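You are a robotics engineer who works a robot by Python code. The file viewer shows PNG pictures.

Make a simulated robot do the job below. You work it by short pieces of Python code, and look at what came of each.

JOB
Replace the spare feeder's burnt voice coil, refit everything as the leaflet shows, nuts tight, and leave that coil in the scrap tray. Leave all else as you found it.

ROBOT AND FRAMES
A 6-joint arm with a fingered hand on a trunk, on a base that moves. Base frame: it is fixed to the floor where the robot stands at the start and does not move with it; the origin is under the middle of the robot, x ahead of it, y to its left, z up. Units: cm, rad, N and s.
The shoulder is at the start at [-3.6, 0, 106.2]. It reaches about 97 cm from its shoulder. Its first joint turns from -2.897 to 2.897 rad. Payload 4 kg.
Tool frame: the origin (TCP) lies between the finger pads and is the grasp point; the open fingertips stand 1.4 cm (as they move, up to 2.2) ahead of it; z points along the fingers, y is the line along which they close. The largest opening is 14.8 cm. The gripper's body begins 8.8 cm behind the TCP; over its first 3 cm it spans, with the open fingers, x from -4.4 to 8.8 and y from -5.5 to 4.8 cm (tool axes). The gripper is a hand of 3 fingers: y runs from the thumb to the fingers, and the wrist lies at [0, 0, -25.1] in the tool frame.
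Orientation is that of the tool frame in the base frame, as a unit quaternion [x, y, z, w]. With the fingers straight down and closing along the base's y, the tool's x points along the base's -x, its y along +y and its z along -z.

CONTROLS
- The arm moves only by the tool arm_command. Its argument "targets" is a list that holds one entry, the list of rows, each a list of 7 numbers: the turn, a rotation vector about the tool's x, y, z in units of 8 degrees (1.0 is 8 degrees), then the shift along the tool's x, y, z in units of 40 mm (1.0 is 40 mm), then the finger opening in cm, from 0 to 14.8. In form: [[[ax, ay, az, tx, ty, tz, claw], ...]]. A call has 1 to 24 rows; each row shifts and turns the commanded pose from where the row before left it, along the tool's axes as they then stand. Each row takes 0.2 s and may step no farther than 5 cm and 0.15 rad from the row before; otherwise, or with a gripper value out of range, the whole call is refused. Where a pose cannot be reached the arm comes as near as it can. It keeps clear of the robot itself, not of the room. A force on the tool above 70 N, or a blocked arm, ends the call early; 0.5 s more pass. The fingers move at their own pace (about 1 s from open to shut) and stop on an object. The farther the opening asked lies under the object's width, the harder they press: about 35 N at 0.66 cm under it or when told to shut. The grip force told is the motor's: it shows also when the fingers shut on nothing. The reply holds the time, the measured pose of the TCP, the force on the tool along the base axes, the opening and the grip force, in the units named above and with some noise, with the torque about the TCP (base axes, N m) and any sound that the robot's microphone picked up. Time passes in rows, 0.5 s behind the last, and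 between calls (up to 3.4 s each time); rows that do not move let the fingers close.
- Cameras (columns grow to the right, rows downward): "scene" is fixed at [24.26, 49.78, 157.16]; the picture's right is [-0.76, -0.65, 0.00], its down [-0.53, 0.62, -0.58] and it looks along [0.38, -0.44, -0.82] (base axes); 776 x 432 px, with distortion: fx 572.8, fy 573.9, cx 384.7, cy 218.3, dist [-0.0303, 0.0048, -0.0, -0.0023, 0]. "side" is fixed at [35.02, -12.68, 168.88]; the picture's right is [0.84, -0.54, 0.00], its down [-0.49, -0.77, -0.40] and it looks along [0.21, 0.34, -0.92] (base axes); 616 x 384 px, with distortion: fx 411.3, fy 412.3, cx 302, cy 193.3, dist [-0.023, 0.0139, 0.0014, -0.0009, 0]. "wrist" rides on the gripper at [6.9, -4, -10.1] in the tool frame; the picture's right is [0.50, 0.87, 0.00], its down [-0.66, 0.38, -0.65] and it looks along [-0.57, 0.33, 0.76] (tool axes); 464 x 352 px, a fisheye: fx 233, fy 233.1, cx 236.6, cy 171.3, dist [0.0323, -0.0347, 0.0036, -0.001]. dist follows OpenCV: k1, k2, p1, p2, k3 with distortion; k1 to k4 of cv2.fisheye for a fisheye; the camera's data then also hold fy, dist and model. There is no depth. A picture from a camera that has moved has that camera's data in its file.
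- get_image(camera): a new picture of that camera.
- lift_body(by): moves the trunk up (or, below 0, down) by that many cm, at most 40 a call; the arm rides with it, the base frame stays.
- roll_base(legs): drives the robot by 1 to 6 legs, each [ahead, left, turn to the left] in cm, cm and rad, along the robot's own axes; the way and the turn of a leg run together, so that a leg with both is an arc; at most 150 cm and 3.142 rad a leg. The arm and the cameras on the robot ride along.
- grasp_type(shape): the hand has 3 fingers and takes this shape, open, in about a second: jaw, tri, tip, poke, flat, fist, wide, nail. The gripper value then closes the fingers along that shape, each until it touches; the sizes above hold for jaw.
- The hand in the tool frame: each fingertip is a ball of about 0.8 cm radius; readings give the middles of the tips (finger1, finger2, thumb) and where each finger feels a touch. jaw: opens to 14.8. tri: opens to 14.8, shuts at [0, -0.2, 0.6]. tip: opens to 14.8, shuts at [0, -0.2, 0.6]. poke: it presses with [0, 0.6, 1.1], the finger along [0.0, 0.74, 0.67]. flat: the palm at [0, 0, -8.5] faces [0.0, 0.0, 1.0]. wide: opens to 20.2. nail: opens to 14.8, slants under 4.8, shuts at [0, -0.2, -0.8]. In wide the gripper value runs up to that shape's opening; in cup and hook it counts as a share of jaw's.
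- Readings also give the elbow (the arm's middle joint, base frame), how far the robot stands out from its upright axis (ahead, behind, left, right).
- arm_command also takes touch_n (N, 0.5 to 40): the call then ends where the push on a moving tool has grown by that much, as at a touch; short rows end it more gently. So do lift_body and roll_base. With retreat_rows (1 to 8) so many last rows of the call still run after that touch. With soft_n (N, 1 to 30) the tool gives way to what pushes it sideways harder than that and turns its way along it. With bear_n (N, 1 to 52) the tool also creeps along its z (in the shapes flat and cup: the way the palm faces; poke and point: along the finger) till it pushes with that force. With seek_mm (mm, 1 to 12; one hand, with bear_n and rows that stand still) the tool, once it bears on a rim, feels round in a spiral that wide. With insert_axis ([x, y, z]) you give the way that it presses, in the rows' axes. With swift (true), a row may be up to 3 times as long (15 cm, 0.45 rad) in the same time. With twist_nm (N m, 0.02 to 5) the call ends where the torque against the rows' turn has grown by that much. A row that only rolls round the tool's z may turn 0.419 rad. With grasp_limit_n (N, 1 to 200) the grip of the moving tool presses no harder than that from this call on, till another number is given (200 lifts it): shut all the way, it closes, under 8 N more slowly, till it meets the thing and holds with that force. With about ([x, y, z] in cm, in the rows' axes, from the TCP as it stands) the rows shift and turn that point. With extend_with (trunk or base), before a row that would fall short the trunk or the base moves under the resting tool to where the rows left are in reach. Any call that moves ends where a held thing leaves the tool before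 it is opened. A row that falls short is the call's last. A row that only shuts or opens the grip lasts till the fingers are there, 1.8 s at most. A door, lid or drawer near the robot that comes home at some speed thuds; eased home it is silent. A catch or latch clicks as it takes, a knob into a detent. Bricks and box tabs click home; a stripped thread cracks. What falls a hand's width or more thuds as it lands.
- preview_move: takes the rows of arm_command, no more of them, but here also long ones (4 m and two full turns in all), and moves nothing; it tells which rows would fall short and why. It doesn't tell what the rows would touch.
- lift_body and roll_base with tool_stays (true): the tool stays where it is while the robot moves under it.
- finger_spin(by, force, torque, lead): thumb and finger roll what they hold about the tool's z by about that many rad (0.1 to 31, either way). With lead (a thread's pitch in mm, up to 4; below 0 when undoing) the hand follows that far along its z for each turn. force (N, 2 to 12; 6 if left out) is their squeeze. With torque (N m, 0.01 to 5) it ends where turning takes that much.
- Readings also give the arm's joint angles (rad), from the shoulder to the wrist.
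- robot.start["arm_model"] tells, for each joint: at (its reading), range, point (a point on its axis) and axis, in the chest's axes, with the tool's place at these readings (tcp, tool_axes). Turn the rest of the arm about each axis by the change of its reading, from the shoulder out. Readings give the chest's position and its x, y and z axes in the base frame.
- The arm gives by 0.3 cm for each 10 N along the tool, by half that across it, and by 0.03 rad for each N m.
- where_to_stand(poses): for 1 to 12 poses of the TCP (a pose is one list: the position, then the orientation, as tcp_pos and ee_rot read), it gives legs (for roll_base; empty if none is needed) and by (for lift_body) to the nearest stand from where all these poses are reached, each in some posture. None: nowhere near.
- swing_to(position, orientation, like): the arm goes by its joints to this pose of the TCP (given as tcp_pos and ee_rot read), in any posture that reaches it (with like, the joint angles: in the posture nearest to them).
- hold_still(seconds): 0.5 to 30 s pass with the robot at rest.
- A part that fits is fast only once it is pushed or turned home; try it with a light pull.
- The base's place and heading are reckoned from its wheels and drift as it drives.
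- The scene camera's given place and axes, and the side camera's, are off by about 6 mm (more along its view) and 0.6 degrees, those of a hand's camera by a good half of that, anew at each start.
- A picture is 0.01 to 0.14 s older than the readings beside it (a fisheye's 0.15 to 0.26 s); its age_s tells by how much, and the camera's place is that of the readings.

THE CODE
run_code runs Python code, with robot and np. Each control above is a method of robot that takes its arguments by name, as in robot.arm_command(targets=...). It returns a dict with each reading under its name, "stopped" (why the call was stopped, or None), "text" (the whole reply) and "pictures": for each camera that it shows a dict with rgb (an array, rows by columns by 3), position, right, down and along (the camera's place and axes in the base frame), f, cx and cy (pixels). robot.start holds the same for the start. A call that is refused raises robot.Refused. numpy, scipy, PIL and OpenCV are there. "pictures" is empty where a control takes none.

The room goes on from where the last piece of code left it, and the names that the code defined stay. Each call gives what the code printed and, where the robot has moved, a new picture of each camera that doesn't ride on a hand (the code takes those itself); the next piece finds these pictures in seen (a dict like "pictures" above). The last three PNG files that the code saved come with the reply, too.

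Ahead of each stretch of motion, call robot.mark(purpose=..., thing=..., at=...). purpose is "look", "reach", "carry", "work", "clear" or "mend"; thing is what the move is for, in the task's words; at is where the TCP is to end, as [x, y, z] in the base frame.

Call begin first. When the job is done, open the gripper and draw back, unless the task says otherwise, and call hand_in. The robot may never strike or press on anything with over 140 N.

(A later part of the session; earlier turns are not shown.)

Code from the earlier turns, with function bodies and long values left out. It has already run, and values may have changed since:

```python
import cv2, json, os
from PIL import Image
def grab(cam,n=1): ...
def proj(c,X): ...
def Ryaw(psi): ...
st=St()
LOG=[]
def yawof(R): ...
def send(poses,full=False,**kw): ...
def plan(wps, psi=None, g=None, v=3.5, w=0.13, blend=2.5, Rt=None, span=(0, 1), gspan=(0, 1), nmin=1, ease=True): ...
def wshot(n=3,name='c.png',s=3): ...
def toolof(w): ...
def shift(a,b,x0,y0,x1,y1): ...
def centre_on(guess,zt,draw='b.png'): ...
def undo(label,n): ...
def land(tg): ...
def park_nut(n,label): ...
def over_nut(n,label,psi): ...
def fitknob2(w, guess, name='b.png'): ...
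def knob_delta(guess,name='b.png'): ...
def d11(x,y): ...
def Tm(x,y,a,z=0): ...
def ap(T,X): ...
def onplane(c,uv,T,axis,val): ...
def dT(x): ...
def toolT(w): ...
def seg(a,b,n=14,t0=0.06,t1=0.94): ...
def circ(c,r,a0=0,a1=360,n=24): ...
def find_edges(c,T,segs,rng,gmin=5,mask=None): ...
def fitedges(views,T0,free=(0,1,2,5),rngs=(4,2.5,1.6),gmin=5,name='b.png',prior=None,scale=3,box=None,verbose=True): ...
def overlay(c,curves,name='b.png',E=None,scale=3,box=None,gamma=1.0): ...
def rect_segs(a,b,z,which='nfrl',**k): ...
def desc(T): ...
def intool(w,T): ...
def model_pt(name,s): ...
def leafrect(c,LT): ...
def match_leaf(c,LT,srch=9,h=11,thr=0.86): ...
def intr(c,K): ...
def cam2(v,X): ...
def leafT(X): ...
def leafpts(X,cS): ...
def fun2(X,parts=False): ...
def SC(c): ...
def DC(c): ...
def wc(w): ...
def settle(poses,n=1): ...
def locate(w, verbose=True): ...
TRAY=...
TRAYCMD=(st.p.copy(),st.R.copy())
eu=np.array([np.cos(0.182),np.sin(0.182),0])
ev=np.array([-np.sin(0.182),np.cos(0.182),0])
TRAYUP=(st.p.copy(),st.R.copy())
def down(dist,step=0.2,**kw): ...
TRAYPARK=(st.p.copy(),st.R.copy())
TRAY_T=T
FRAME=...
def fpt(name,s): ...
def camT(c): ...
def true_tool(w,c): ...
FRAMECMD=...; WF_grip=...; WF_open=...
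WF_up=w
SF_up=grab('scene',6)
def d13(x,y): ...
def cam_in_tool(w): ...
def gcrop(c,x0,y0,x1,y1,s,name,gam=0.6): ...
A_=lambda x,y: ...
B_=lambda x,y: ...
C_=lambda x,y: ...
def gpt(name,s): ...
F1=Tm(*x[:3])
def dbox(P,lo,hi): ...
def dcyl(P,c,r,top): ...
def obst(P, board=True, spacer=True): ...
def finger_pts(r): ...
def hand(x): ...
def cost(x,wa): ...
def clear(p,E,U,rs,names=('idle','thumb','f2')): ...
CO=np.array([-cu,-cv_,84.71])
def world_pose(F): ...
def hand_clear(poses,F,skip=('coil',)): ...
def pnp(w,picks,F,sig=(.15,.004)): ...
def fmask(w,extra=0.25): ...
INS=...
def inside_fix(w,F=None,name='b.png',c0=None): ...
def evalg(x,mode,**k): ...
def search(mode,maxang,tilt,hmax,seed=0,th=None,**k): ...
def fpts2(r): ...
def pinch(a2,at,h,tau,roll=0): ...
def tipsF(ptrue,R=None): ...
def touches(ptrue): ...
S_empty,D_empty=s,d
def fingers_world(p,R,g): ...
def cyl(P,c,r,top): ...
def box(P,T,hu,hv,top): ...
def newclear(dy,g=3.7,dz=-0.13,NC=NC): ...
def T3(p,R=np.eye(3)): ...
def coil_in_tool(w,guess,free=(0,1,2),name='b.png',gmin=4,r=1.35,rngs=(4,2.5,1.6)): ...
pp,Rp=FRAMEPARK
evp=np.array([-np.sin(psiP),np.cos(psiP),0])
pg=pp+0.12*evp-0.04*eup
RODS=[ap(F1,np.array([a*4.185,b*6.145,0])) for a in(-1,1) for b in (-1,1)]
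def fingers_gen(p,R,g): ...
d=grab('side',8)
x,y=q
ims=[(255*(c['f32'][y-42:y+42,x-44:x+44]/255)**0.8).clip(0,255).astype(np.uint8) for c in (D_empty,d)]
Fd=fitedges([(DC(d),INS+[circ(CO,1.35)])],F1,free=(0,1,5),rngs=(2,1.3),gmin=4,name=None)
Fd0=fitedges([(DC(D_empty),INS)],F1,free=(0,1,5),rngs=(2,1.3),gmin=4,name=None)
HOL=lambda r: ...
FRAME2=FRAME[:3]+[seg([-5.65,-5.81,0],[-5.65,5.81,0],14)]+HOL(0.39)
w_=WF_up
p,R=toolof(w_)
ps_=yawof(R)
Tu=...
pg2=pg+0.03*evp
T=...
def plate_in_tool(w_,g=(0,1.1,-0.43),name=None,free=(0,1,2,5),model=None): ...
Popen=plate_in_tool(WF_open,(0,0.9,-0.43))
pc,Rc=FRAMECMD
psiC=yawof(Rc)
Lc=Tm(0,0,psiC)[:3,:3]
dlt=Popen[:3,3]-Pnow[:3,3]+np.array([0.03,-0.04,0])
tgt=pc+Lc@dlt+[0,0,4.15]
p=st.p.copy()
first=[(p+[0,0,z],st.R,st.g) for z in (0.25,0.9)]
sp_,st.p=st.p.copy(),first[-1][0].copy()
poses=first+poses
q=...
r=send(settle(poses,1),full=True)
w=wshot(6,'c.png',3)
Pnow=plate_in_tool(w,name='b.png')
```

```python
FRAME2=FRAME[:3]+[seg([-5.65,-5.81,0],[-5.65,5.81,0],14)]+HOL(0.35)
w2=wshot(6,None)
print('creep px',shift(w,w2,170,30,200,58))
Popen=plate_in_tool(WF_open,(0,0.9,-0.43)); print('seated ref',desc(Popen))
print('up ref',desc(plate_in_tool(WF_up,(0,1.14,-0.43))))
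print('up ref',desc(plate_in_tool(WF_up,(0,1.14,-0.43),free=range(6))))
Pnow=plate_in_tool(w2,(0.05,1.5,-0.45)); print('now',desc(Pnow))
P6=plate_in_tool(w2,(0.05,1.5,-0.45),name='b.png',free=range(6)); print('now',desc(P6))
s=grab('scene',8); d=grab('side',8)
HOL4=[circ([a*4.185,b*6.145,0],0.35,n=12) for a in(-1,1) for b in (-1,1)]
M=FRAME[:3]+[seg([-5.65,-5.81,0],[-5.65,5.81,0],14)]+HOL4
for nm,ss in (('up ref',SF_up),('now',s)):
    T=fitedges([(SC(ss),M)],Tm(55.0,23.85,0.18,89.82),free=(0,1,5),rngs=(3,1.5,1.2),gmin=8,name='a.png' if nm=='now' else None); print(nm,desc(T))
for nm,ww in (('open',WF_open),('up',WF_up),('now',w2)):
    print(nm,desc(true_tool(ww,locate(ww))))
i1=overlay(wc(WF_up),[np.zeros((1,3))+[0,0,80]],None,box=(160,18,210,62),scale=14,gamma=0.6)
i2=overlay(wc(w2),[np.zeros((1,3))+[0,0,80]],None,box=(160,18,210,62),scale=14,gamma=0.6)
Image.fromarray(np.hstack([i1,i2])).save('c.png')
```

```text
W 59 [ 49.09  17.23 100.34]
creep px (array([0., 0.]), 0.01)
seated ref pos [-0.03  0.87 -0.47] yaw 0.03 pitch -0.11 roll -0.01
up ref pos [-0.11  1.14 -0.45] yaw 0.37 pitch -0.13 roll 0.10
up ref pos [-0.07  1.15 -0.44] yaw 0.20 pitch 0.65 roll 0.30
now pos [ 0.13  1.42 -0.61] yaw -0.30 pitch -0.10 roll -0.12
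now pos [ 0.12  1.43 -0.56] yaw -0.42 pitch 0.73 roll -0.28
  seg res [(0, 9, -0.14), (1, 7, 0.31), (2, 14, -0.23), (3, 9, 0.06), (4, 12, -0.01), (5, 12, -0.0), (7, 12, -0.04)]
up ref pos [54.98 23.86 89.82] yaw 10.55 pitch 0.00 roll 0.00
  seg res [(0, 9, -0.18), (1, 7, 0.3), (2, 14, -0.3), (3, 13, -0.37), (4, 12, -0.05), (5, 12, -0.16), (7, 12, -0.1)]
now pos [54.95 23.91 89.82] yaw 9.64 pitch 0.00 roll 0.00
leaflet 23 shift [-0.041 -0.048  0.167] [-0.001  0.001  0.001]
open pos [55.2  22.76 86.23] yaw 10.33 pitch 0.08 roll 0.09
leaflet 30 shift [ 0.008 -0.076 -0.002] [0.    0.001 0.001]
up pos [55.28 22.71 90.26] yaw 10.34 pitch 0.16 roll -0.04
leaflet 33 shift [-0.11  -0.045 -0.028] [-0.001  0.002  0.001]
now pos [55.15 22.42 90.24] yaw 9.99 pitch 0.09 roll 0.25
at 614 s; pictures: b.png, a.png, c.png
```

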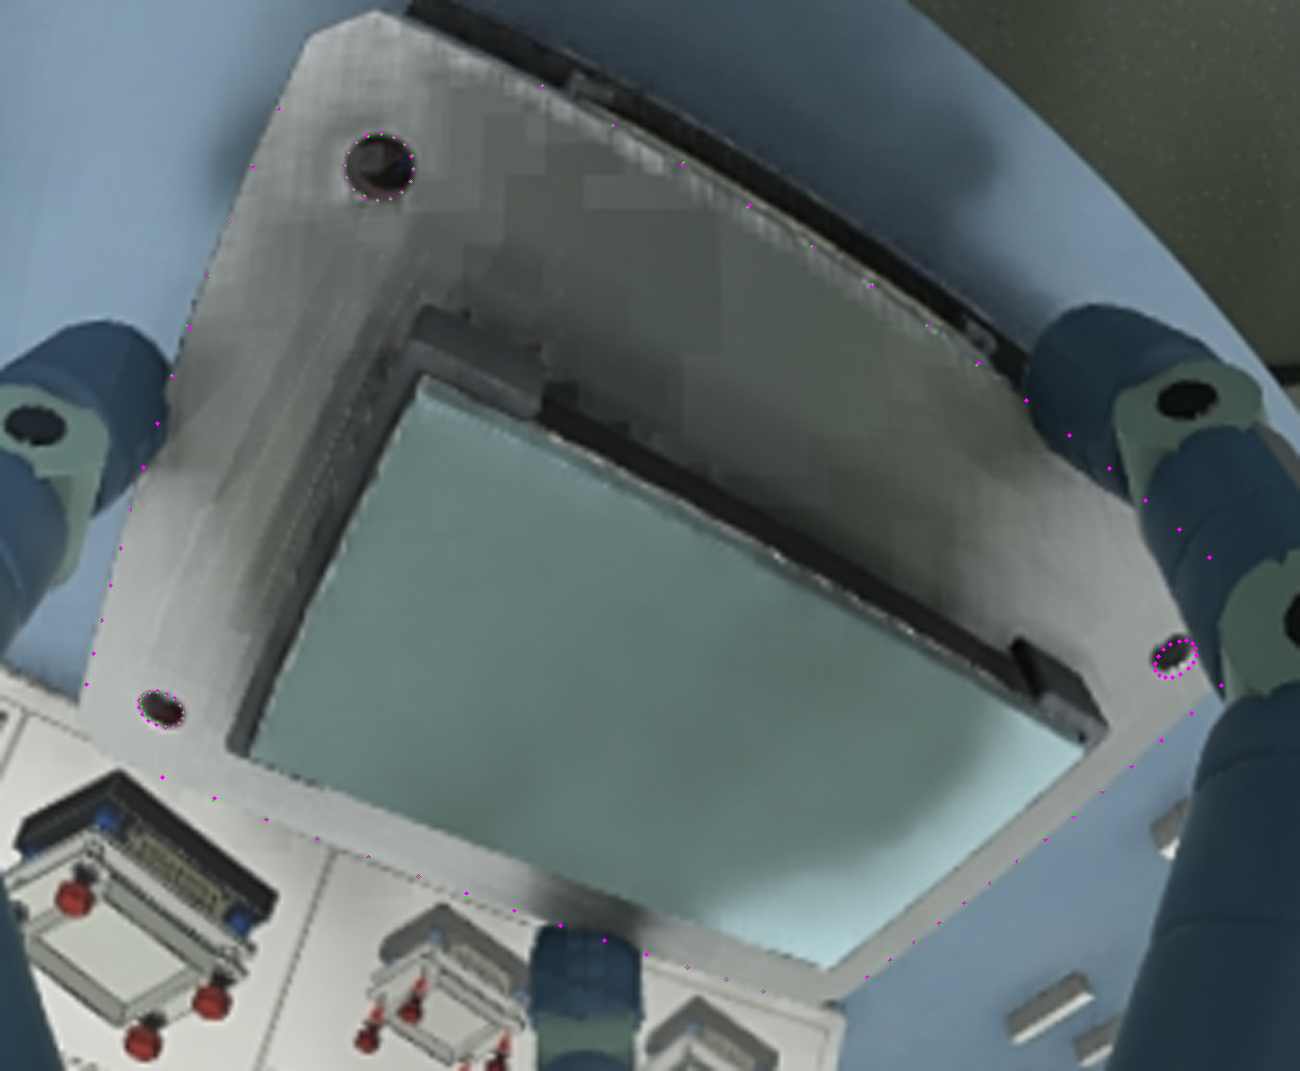

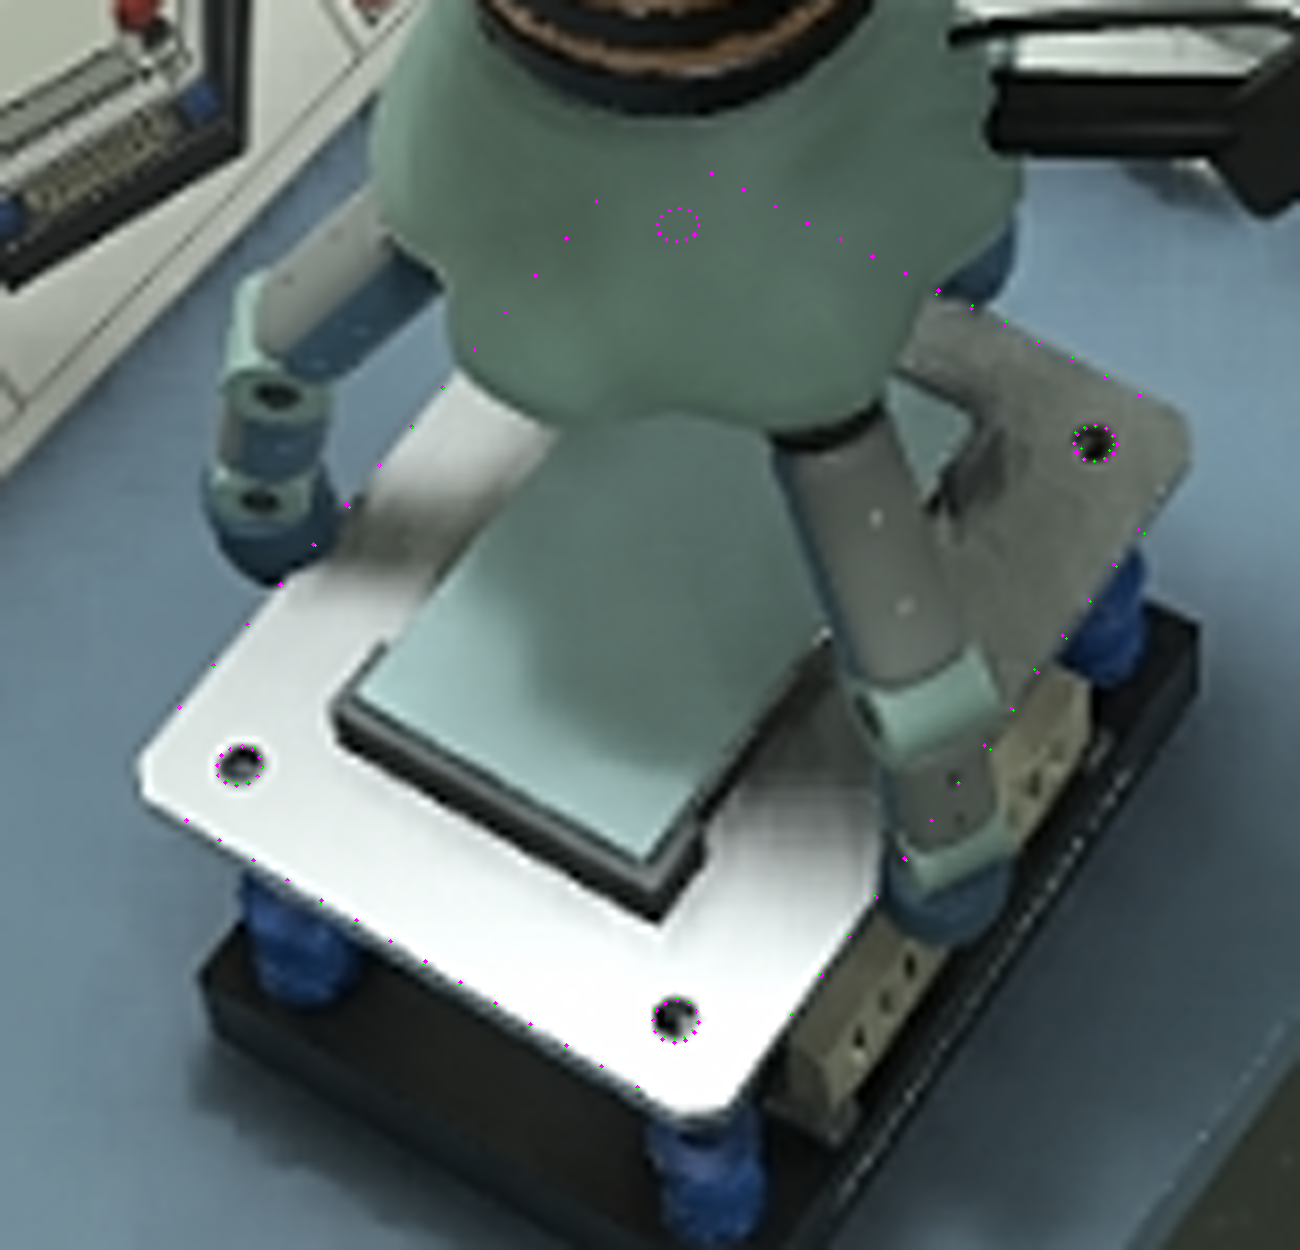

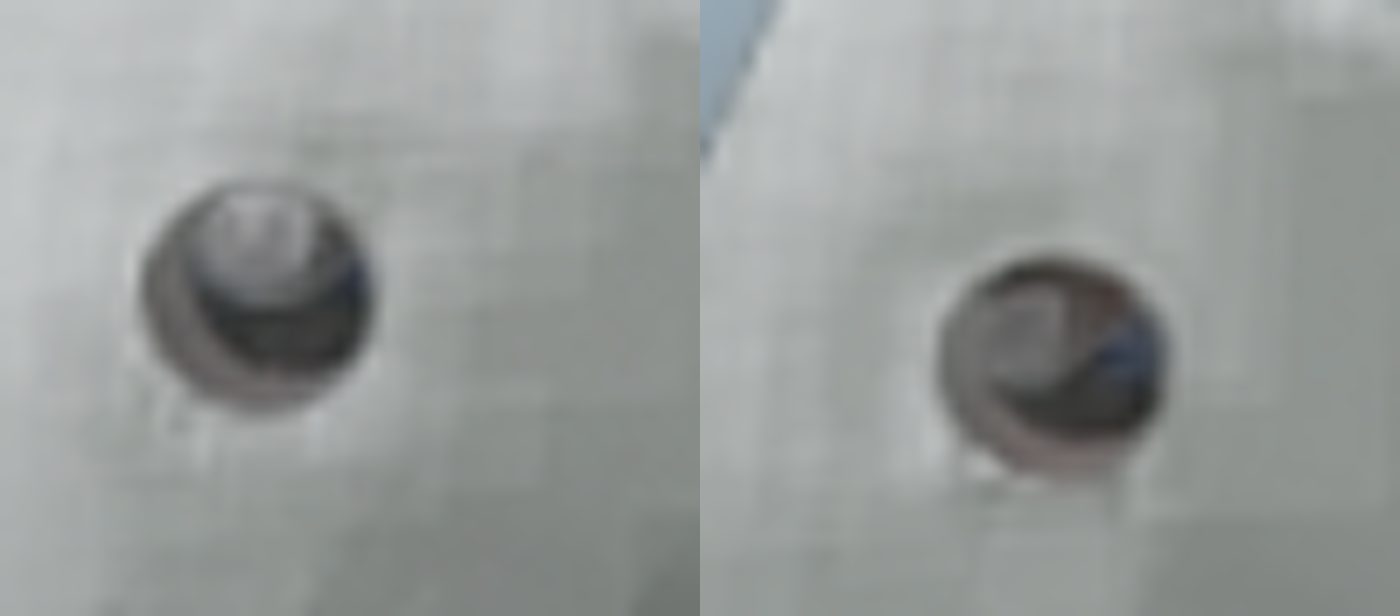

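```python
def plate_true(w_,g):
    P=plate_in_tool(w_,g,free=range(6)); P4=plate_in_tool(w_,g); Tt=true_tool(w_,locate(w_,False))
    return Tt@P,Tt@P4
for nm,ww,g in (('open',WF_open,(0,.9,-.45)),('grip',WF_grip,(0,.97,-.4)),('up',WF_up,(-.1,1.14,-.45))):
    a,b=plate_true(ww,g); print(nm,desc(a),'|',desc(b))
tgt2=st.p+np.array([0.04,-0.24,0]); R2=Ryaw(psiC+np.radians(0.7))
r=send(settle([(tgt2,R2,st.g)],2),full=True)
w=wshot(6,None); a,b=plate_true(w,(0.12,1.43,-0.56)); print('now',desc(a),'|',desc(b))
s=grab('scene',8)
T=fitedges([(SC(s),M)],Tm(55.0,23.65,0.18,89.82),free=(0,1,5),rngs=(3,1.5,1.2),gmin=8,name=None); print(desc(T))
i2=overlay(wc(w),[np.zeros((1,3))+[0,0,80]],None,box=(160,18,210,62),scale=14,gamma=0.6)
Image.fromarray(np.hstack([i1,i2])).save('c.png')
```

```text
open pos [55.02 23.62 85.79] yaw 10.28 pitch 0.44 roll -0.04 | pos [55.02 23.62 85.76] yaw 10.37 pitch -0.04 roll 0.08
grip pos [55.01 23.63 85.8 ] yaw 10.33 pitch 0.49 roll 0.07 | pos [55.01 23.63 85.78] yaw 10.32 pitch -0.07 roll -0.04
up pos [55.01 23.83 89.81] yaw 10.57 pitch 0.77 roll 0.27 | pos [54.96 23.81 89.81] yaw 10.70 pitch 0.04 roll 0.06
t 614.7 p [55.28 22.34 90.18] yaw 10.9 z [-0.002, -0.0, -1.0] F [1.1, -1.1, -3.3] M [-0.01, 0.0, 0.02] gap 12.61 gf 13.8 stop None ['mean force: [0.4, 0.11, -3.78]', 'touch: [[5.56, 3.38, 0.73], [-5.92, 3.56, 0.45], [0.07, -6.02, 0.68]]', "joints allow a turn about the tool's z of: [4.363, -1.571]"]
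  tips [[5.94, 3.44, 0.76], [-6.42, 3.58, 0.64], [-0.04, -6.71, 0.66]] j [-0.375, 0.688, 0.0, 1.206, -0.072, 1.091, -1.36]
W 60 [ 49.32  16.91 100.36]
now pos [55.08 23.7  89.73] yaw 10.69 pitch 0.53 roll -0.23 | pos [55.1  23.69 89.69] yaw 10.80 pitch -0.03 roll 0.02
  seg res [(0, 8, 0.02), (1, 7, 0.38), (2, 14, -0.33), (3, 13, -0.28), (4, 11, 0.03), (5, 12, -0.03), (7, 12, -0.0)]
pos [54.98 23.76 89.82] yaw 10.85 pitch 0.00 roll 0.00
at 615 s; pictures: scene, side, c.png
```

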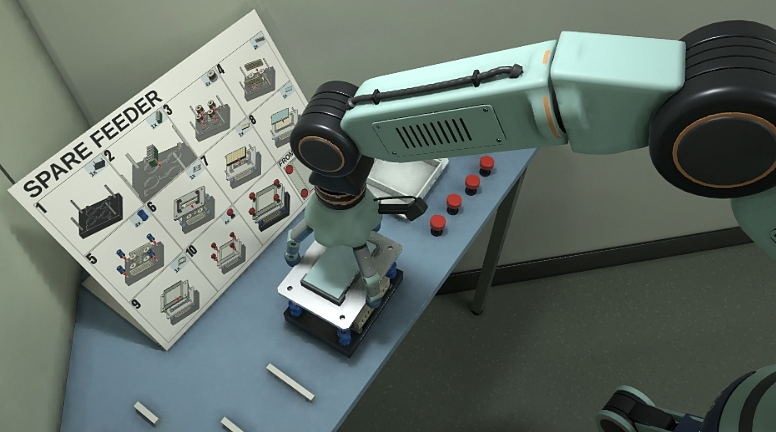

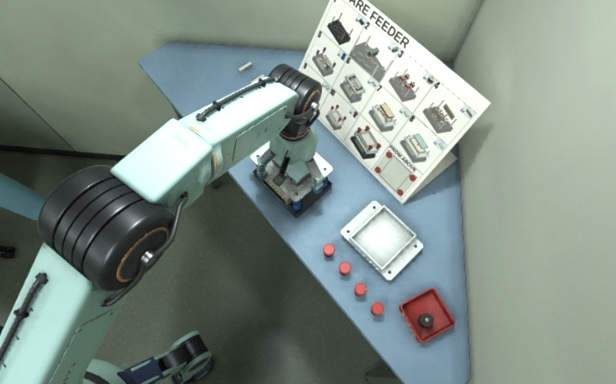

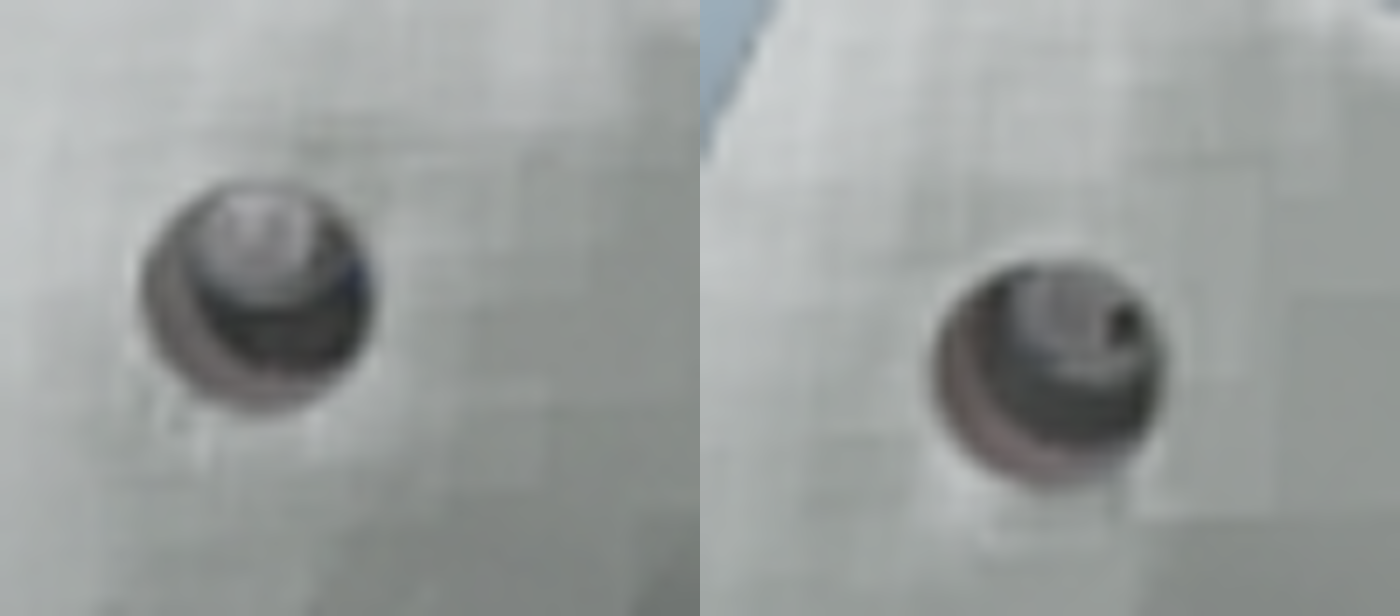

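```python
p0=st.p+np.array([-0.04,-0.07,0]); R3=Ryaw(psiC+np.radians(0.35))
zs=[0.03,0.2,0.4,0.6,0.85,1.2,1.7,2.2,2.7,3.2,3.55,3.8,4.0,4.2]
r=send([(p0-[0,0,z],R3,st.g) for z in zs],touch_n=5,full=True)
w=wshot(4,'c.png',3); a,b=plate_true(w,(0.12,1.43,-0.56)); print('now',desc(a),'|',desc(b))
```

```text
t 618.3 p [55.32 22.17 86.24] yaw 10.6 z [-0.002, -0.0, -1.0] F [0.3, -0.7, -0.6] M [0.01, 0.06, 0.0] gap 12.63 gf 13.8 stop stopped in row 14: the force on the tool changed by as much as was asked; the commanded pose now lies on the row's line, as far along as the tool got ['touch: [[5.58, 3.34, 0.76], [-5.91, 3.58, 0.5], [0.01, -5.96, 0.63]]', "joints allow a turn about the tool's z of: [4.363, -1.571]", "stopped in row 14: the force on the tool changed by as much as was asked; the commanded pose now lies on the row's line, as far along as the tool got"]
  tips [[5.94, 3.44, 0.76], [-6.42, 3.58, 0.64], [-0.04, -6.71, 0.66]] j [-0.37, 0.737, 0.0, 1.229, -0.072, 1.018, -1.353]
W 61 [49.21 16.95 96.52]
now pos [55.03 23.6  85.83] yaw 10.34 pitch 0.54 roll -0.07 | pos [55.03 23.59 85.8 ] yaw 10.45 pitch 0.04 roll -0.02
at 618 s; pictures: scene, side, c.png
```

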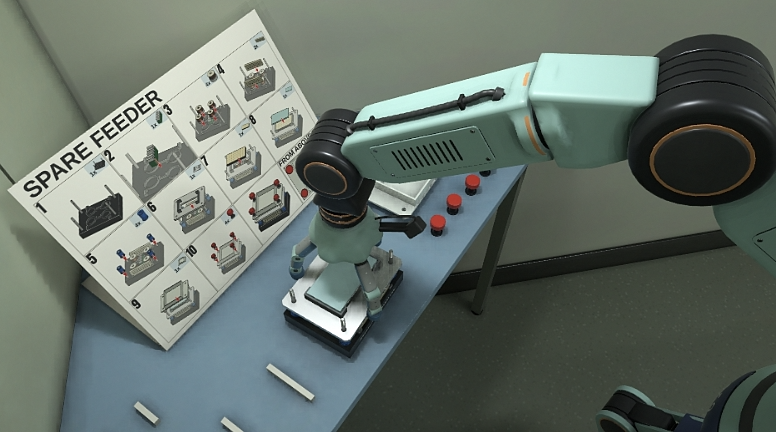

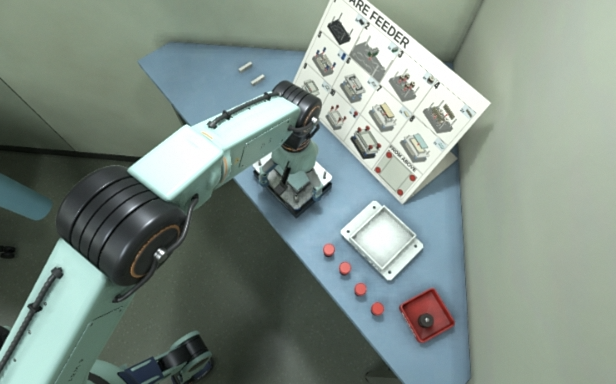

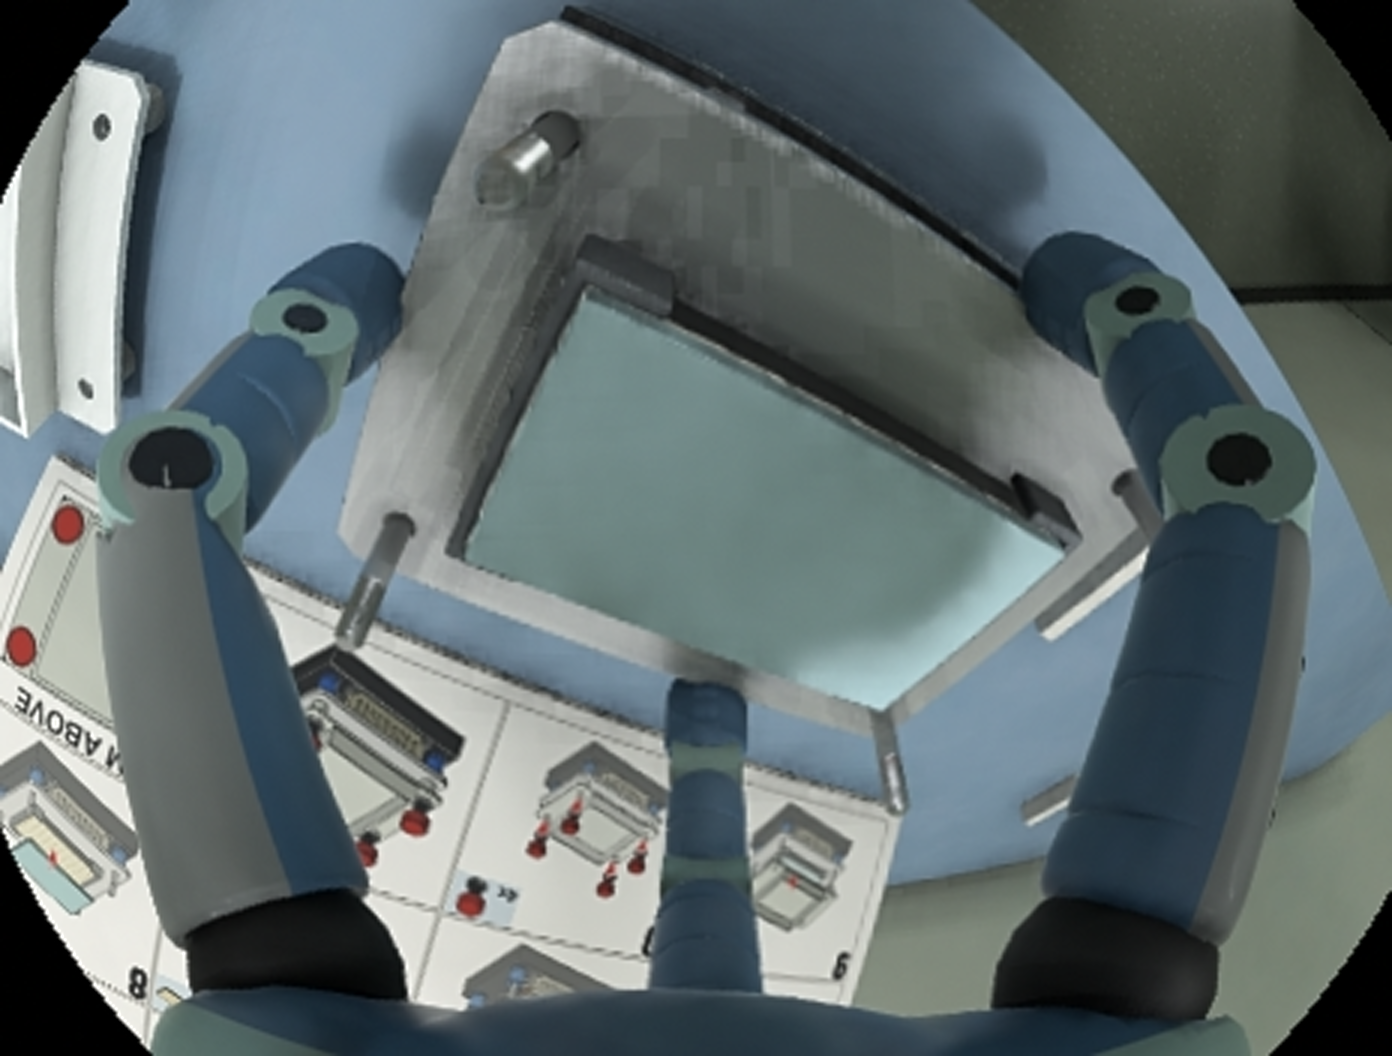

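```python
print(TRAYPARK[0],TRAYCMD[0],TRAYUP[0],desc(TRAY_T))
st.p=np.r_[p0[:2],86.2]; st.R=R3
robot.mark(purpose='clear',thing='frame plate with LED panel and glass',at=list(st.p+[0,0,6]))
send([(st.p.copy(),st.R,14.8)])
pt,Rt_=TRAYPARK
robot.mark(purpose='reach',thing='top tray',at=list(pt))
p=st.p.copy()
poses=plan([[p[0],p[1],93.2],[pt[0]-0.8,pt[1]+2,92.0],pt+[0,0,4.5],pt+[0,0,2.0]],Rt=Rt_,g=14.8,v=3.6,blend=2.6)
cl=[round(float(min(cyl(fingers_gen(*q),c,.32,88.8).min() for c in RODS)-1.05),1) for q in poses]; print(cl)
if min(cl)>0.6:
    r=send(settle(poses,1),full=True)
    w=wshot(4,'c.png',3)
def tray_in_tool(w_,g,name=None,free=(0,1,2,5),rngs=(4,2.5,1.5)):
    p,R=toolof(w_); ps_=yawof(R); T0=Tm(*p[:2],ps_,p[2])@Tm(g[0],g[1],0,g[2])
    T=fitedges([(wc(w_),TRAY,fmask(w_,0.1))],T0,free=free,rngs=rngs,name=name,verbose=name is not None); return intool(w_,T)
for nm,g in (('WT_open',(0,0,-.08)),('WT_grip',(-.1,-.3,-.08)),('WT_up',(-.11,-.35,-.08)),('WT_park',(-.1,-.3,-.08))): print(nm,desc(tray_in_tool(globals()[nm],g)))
print('now',desc(tray_in_tool(w,(-.05,-.3,-2.1),'b.png')))
```

```text
[63.8   0.8  83.71] [55.05 23.6  89.42] [54.999 23.875 93.42 ] pos [64.01  0.66 83.68] yaw 10.31 pitch 0.00 roll 0.00
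t 619.4 p [55.32 22.17 86.24] yaw 10.6 z [-0.002, -0.0, -1.0] F [-0.6, 0.2, -0.9] M [-0.02, 0.0, -0.01] gap 14.71 gf 0.1 stop None ['mean force: [0.13, 0.13, -0.34]', "joints allow a turn about the tool's z of: [4.363, -1.571]"]
[2.9, 3.0, 5.0, 4.9, 2.7, 2.6, 4.6, 7.5, 10.4, 12.0, 12.4, 12.4]
t 622.2 p [63.77  0.91 85.68] yaw 10.6 z [-0.002, -0.0, -1.0] F [0.5, -0.2, 0.1] M [0.02, 0.0, 0.02] gap 14.73 gf 0.0 stop None ["joints allow a turn about the tool's z of: [4.712, -1.222]"]
  tips [[7.08, 4.07, 0.66], [-7.09, 3.98, 0.6], [0.01, -8.23, 0.6]] j [-0.012, 0.88, 0.0, 0.937, -0.002, 1.154, -1.742]
W 62 [57.67 -4.3  95.94]
WT_open pos [-0.04  0.03 -0.02] yaw -0.07 pitch -0.11 roll -0.01
WT_grip pos [-0.11 -0.22 -0.06] yaw 0.06 pitch 0.00 roll 0.00
WT_up pos [-0.11 -0.32 -0.1 ] yaw -0.15 pitch -0.11 roll -0.01
WT_park pos [-0.1  -0.3  -0.08] yaw -0.03 pitch -0.11 roll -0.01
  seg res [(0, 14, 0.24), (1, 14, -0.17), (2, 14, 0.21), (3, 14, -0.76), (4, 14, -0.47), (5, 14, 0.16), (6, 14, -0.07)]
now pos [ 0.03 -0.36 -2.17] yaw -0.17 pitch -0.11 roll -0.01
at 622 s; pictures: scene, side, c.png, b.png
```

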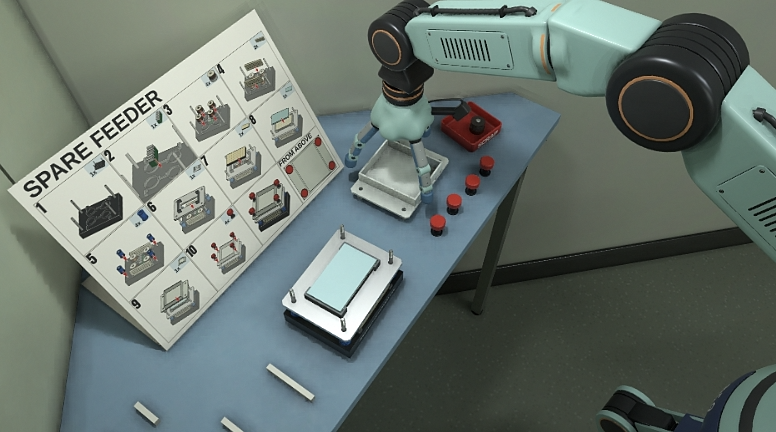

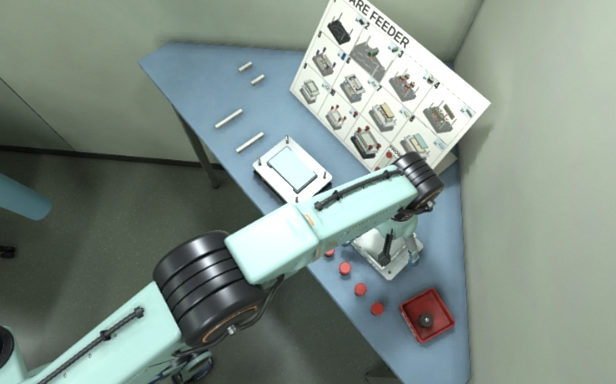

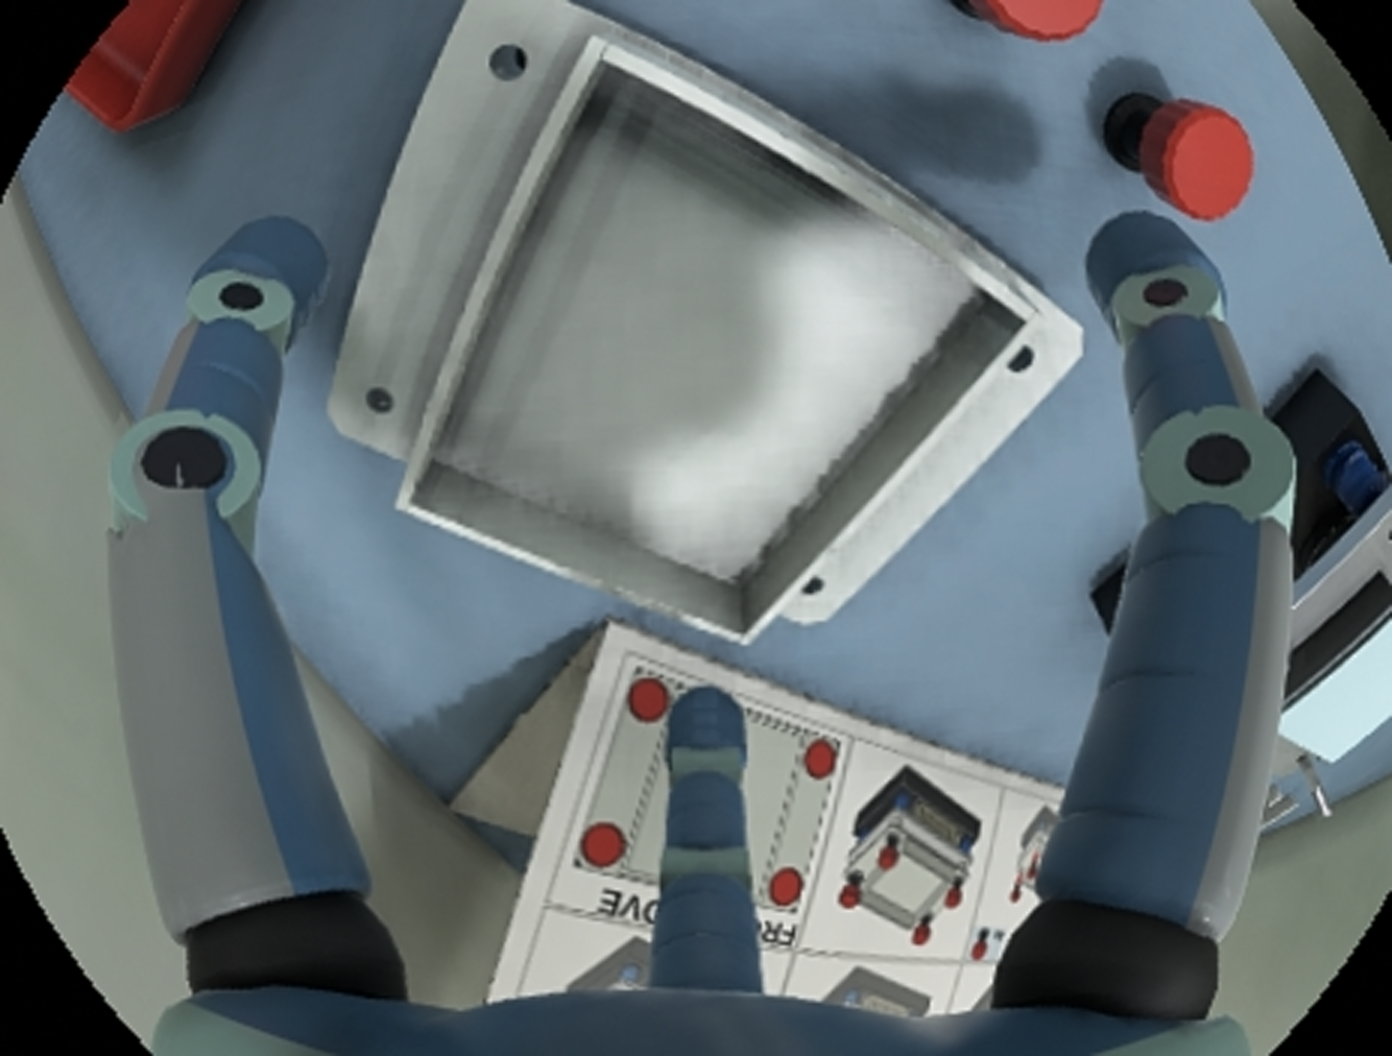

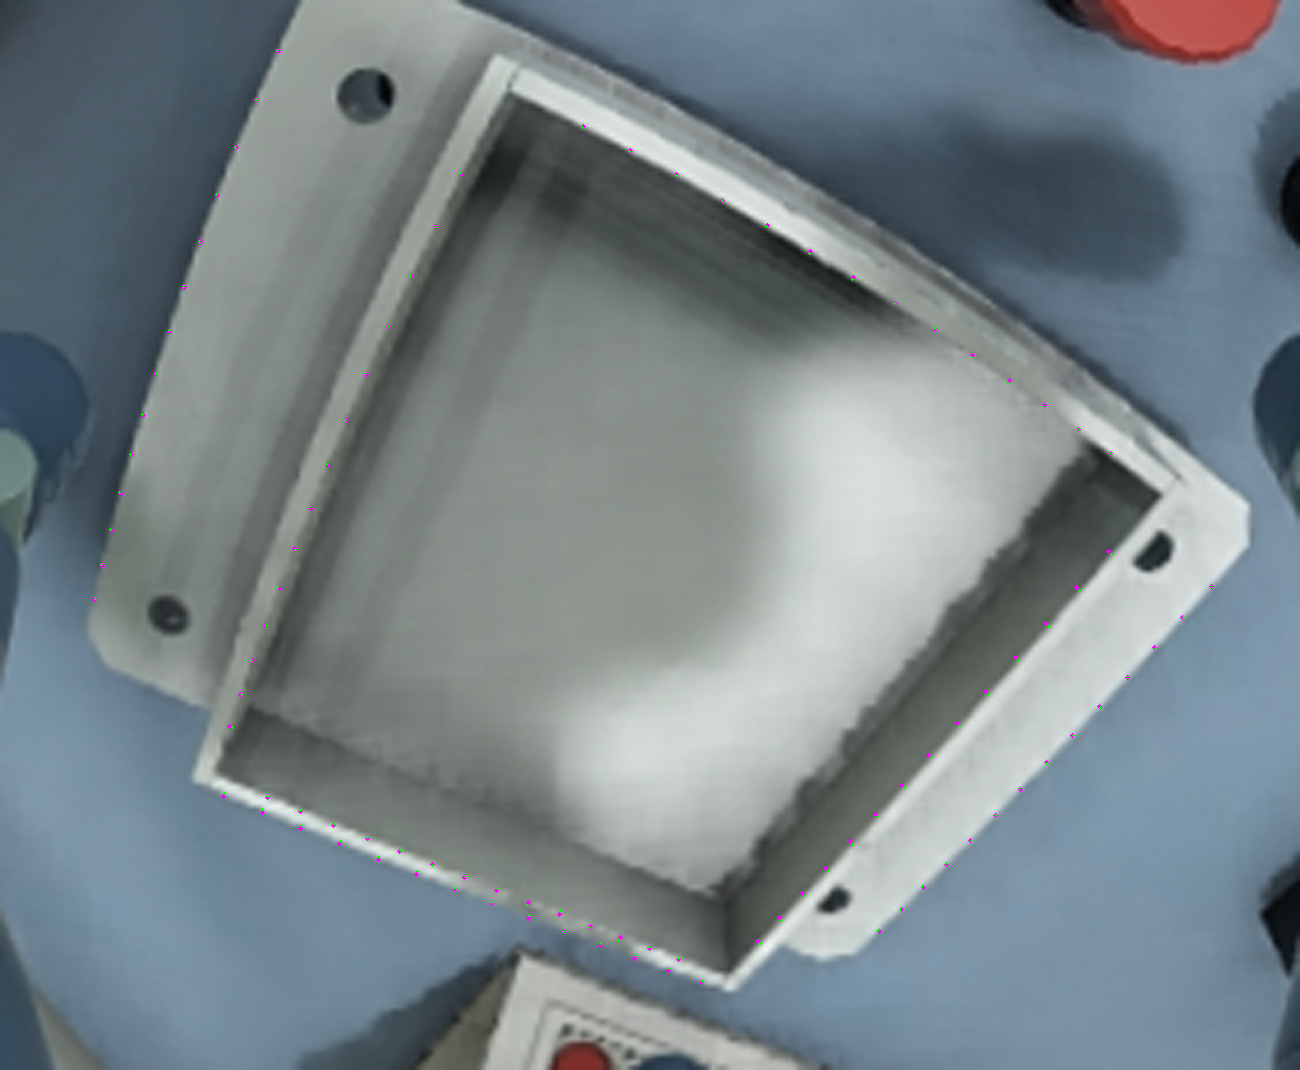

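```python
S_rods=grab('scene',8); D_rods=grab('side',8)
pt2=pt+0.07*eu+0.05*(-ev)+[0,0,-0.05]
robot.mark(purpose='reach',thing='top tray',at=list(pt2))
r=send(plan([pt2],v=0.8,ease=False),touch_n=5)
if not r['stopped']:
    r=send(settle([(pt2,Rt_,0.0)],2),grasp_limit_n=10,full=True)
    w=wshot(4,'c.png',3); print('now',desc(tray_in_tool(w,(-.05,-.35,-.1),'b.png')))
```

```text
t 623.4 p [63.82  0.84 83.72] yaw 10.6 z [-0.002, -0.0, -1.0] F [0.8, 0.0, 0.4] M [0.02, 0.03, -0.01] gap 14.73 gf 0.1 stop None ["joints allow a turn about the tool's z of: [4.712, -1.222]"]
t 626.9 p [63.88  0.77 83.83] yaw 10.6 z [-0.002, -0.0, -1.0] F [-0.3, 0.2, 1.5] M [0.0, 0.0, -0.01] gap 12.22 gf 9.8 stop None ['mean force: [-0.02, 0.07, 0.18]', 'touch: [[5.59, 3.35, 0.77], [-5.34, 3.21, 0.74], [0.04, -5.49, 0.66]]', "joints allow a turn about the tool's z of: [4.712, -1.222]"]
  tips [[6.24, 3.36, 0.66], [-5.9, 3.17, 0.71], [-0.1, -6.0, 0.72]] j [-0.012, 0.904, 0.0, 0.944, -0.003, 1.121, -1.74]
W 63 [57.76 -4.41 93.91]
  seg res [(0, 13, -0.19), (1, 10, 0.73), (2, 14, -0.26), (3, 14, 0.09), (4, 11, 0.43), (5, 2, -0.23), (6, 13, 0.7)]
now pos [-0.22 -0.47 -0.16] yaw -1.12 pitch -0.11 roll -0.01
at 627 s; pictures: scene, side, c.png, b.png
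```

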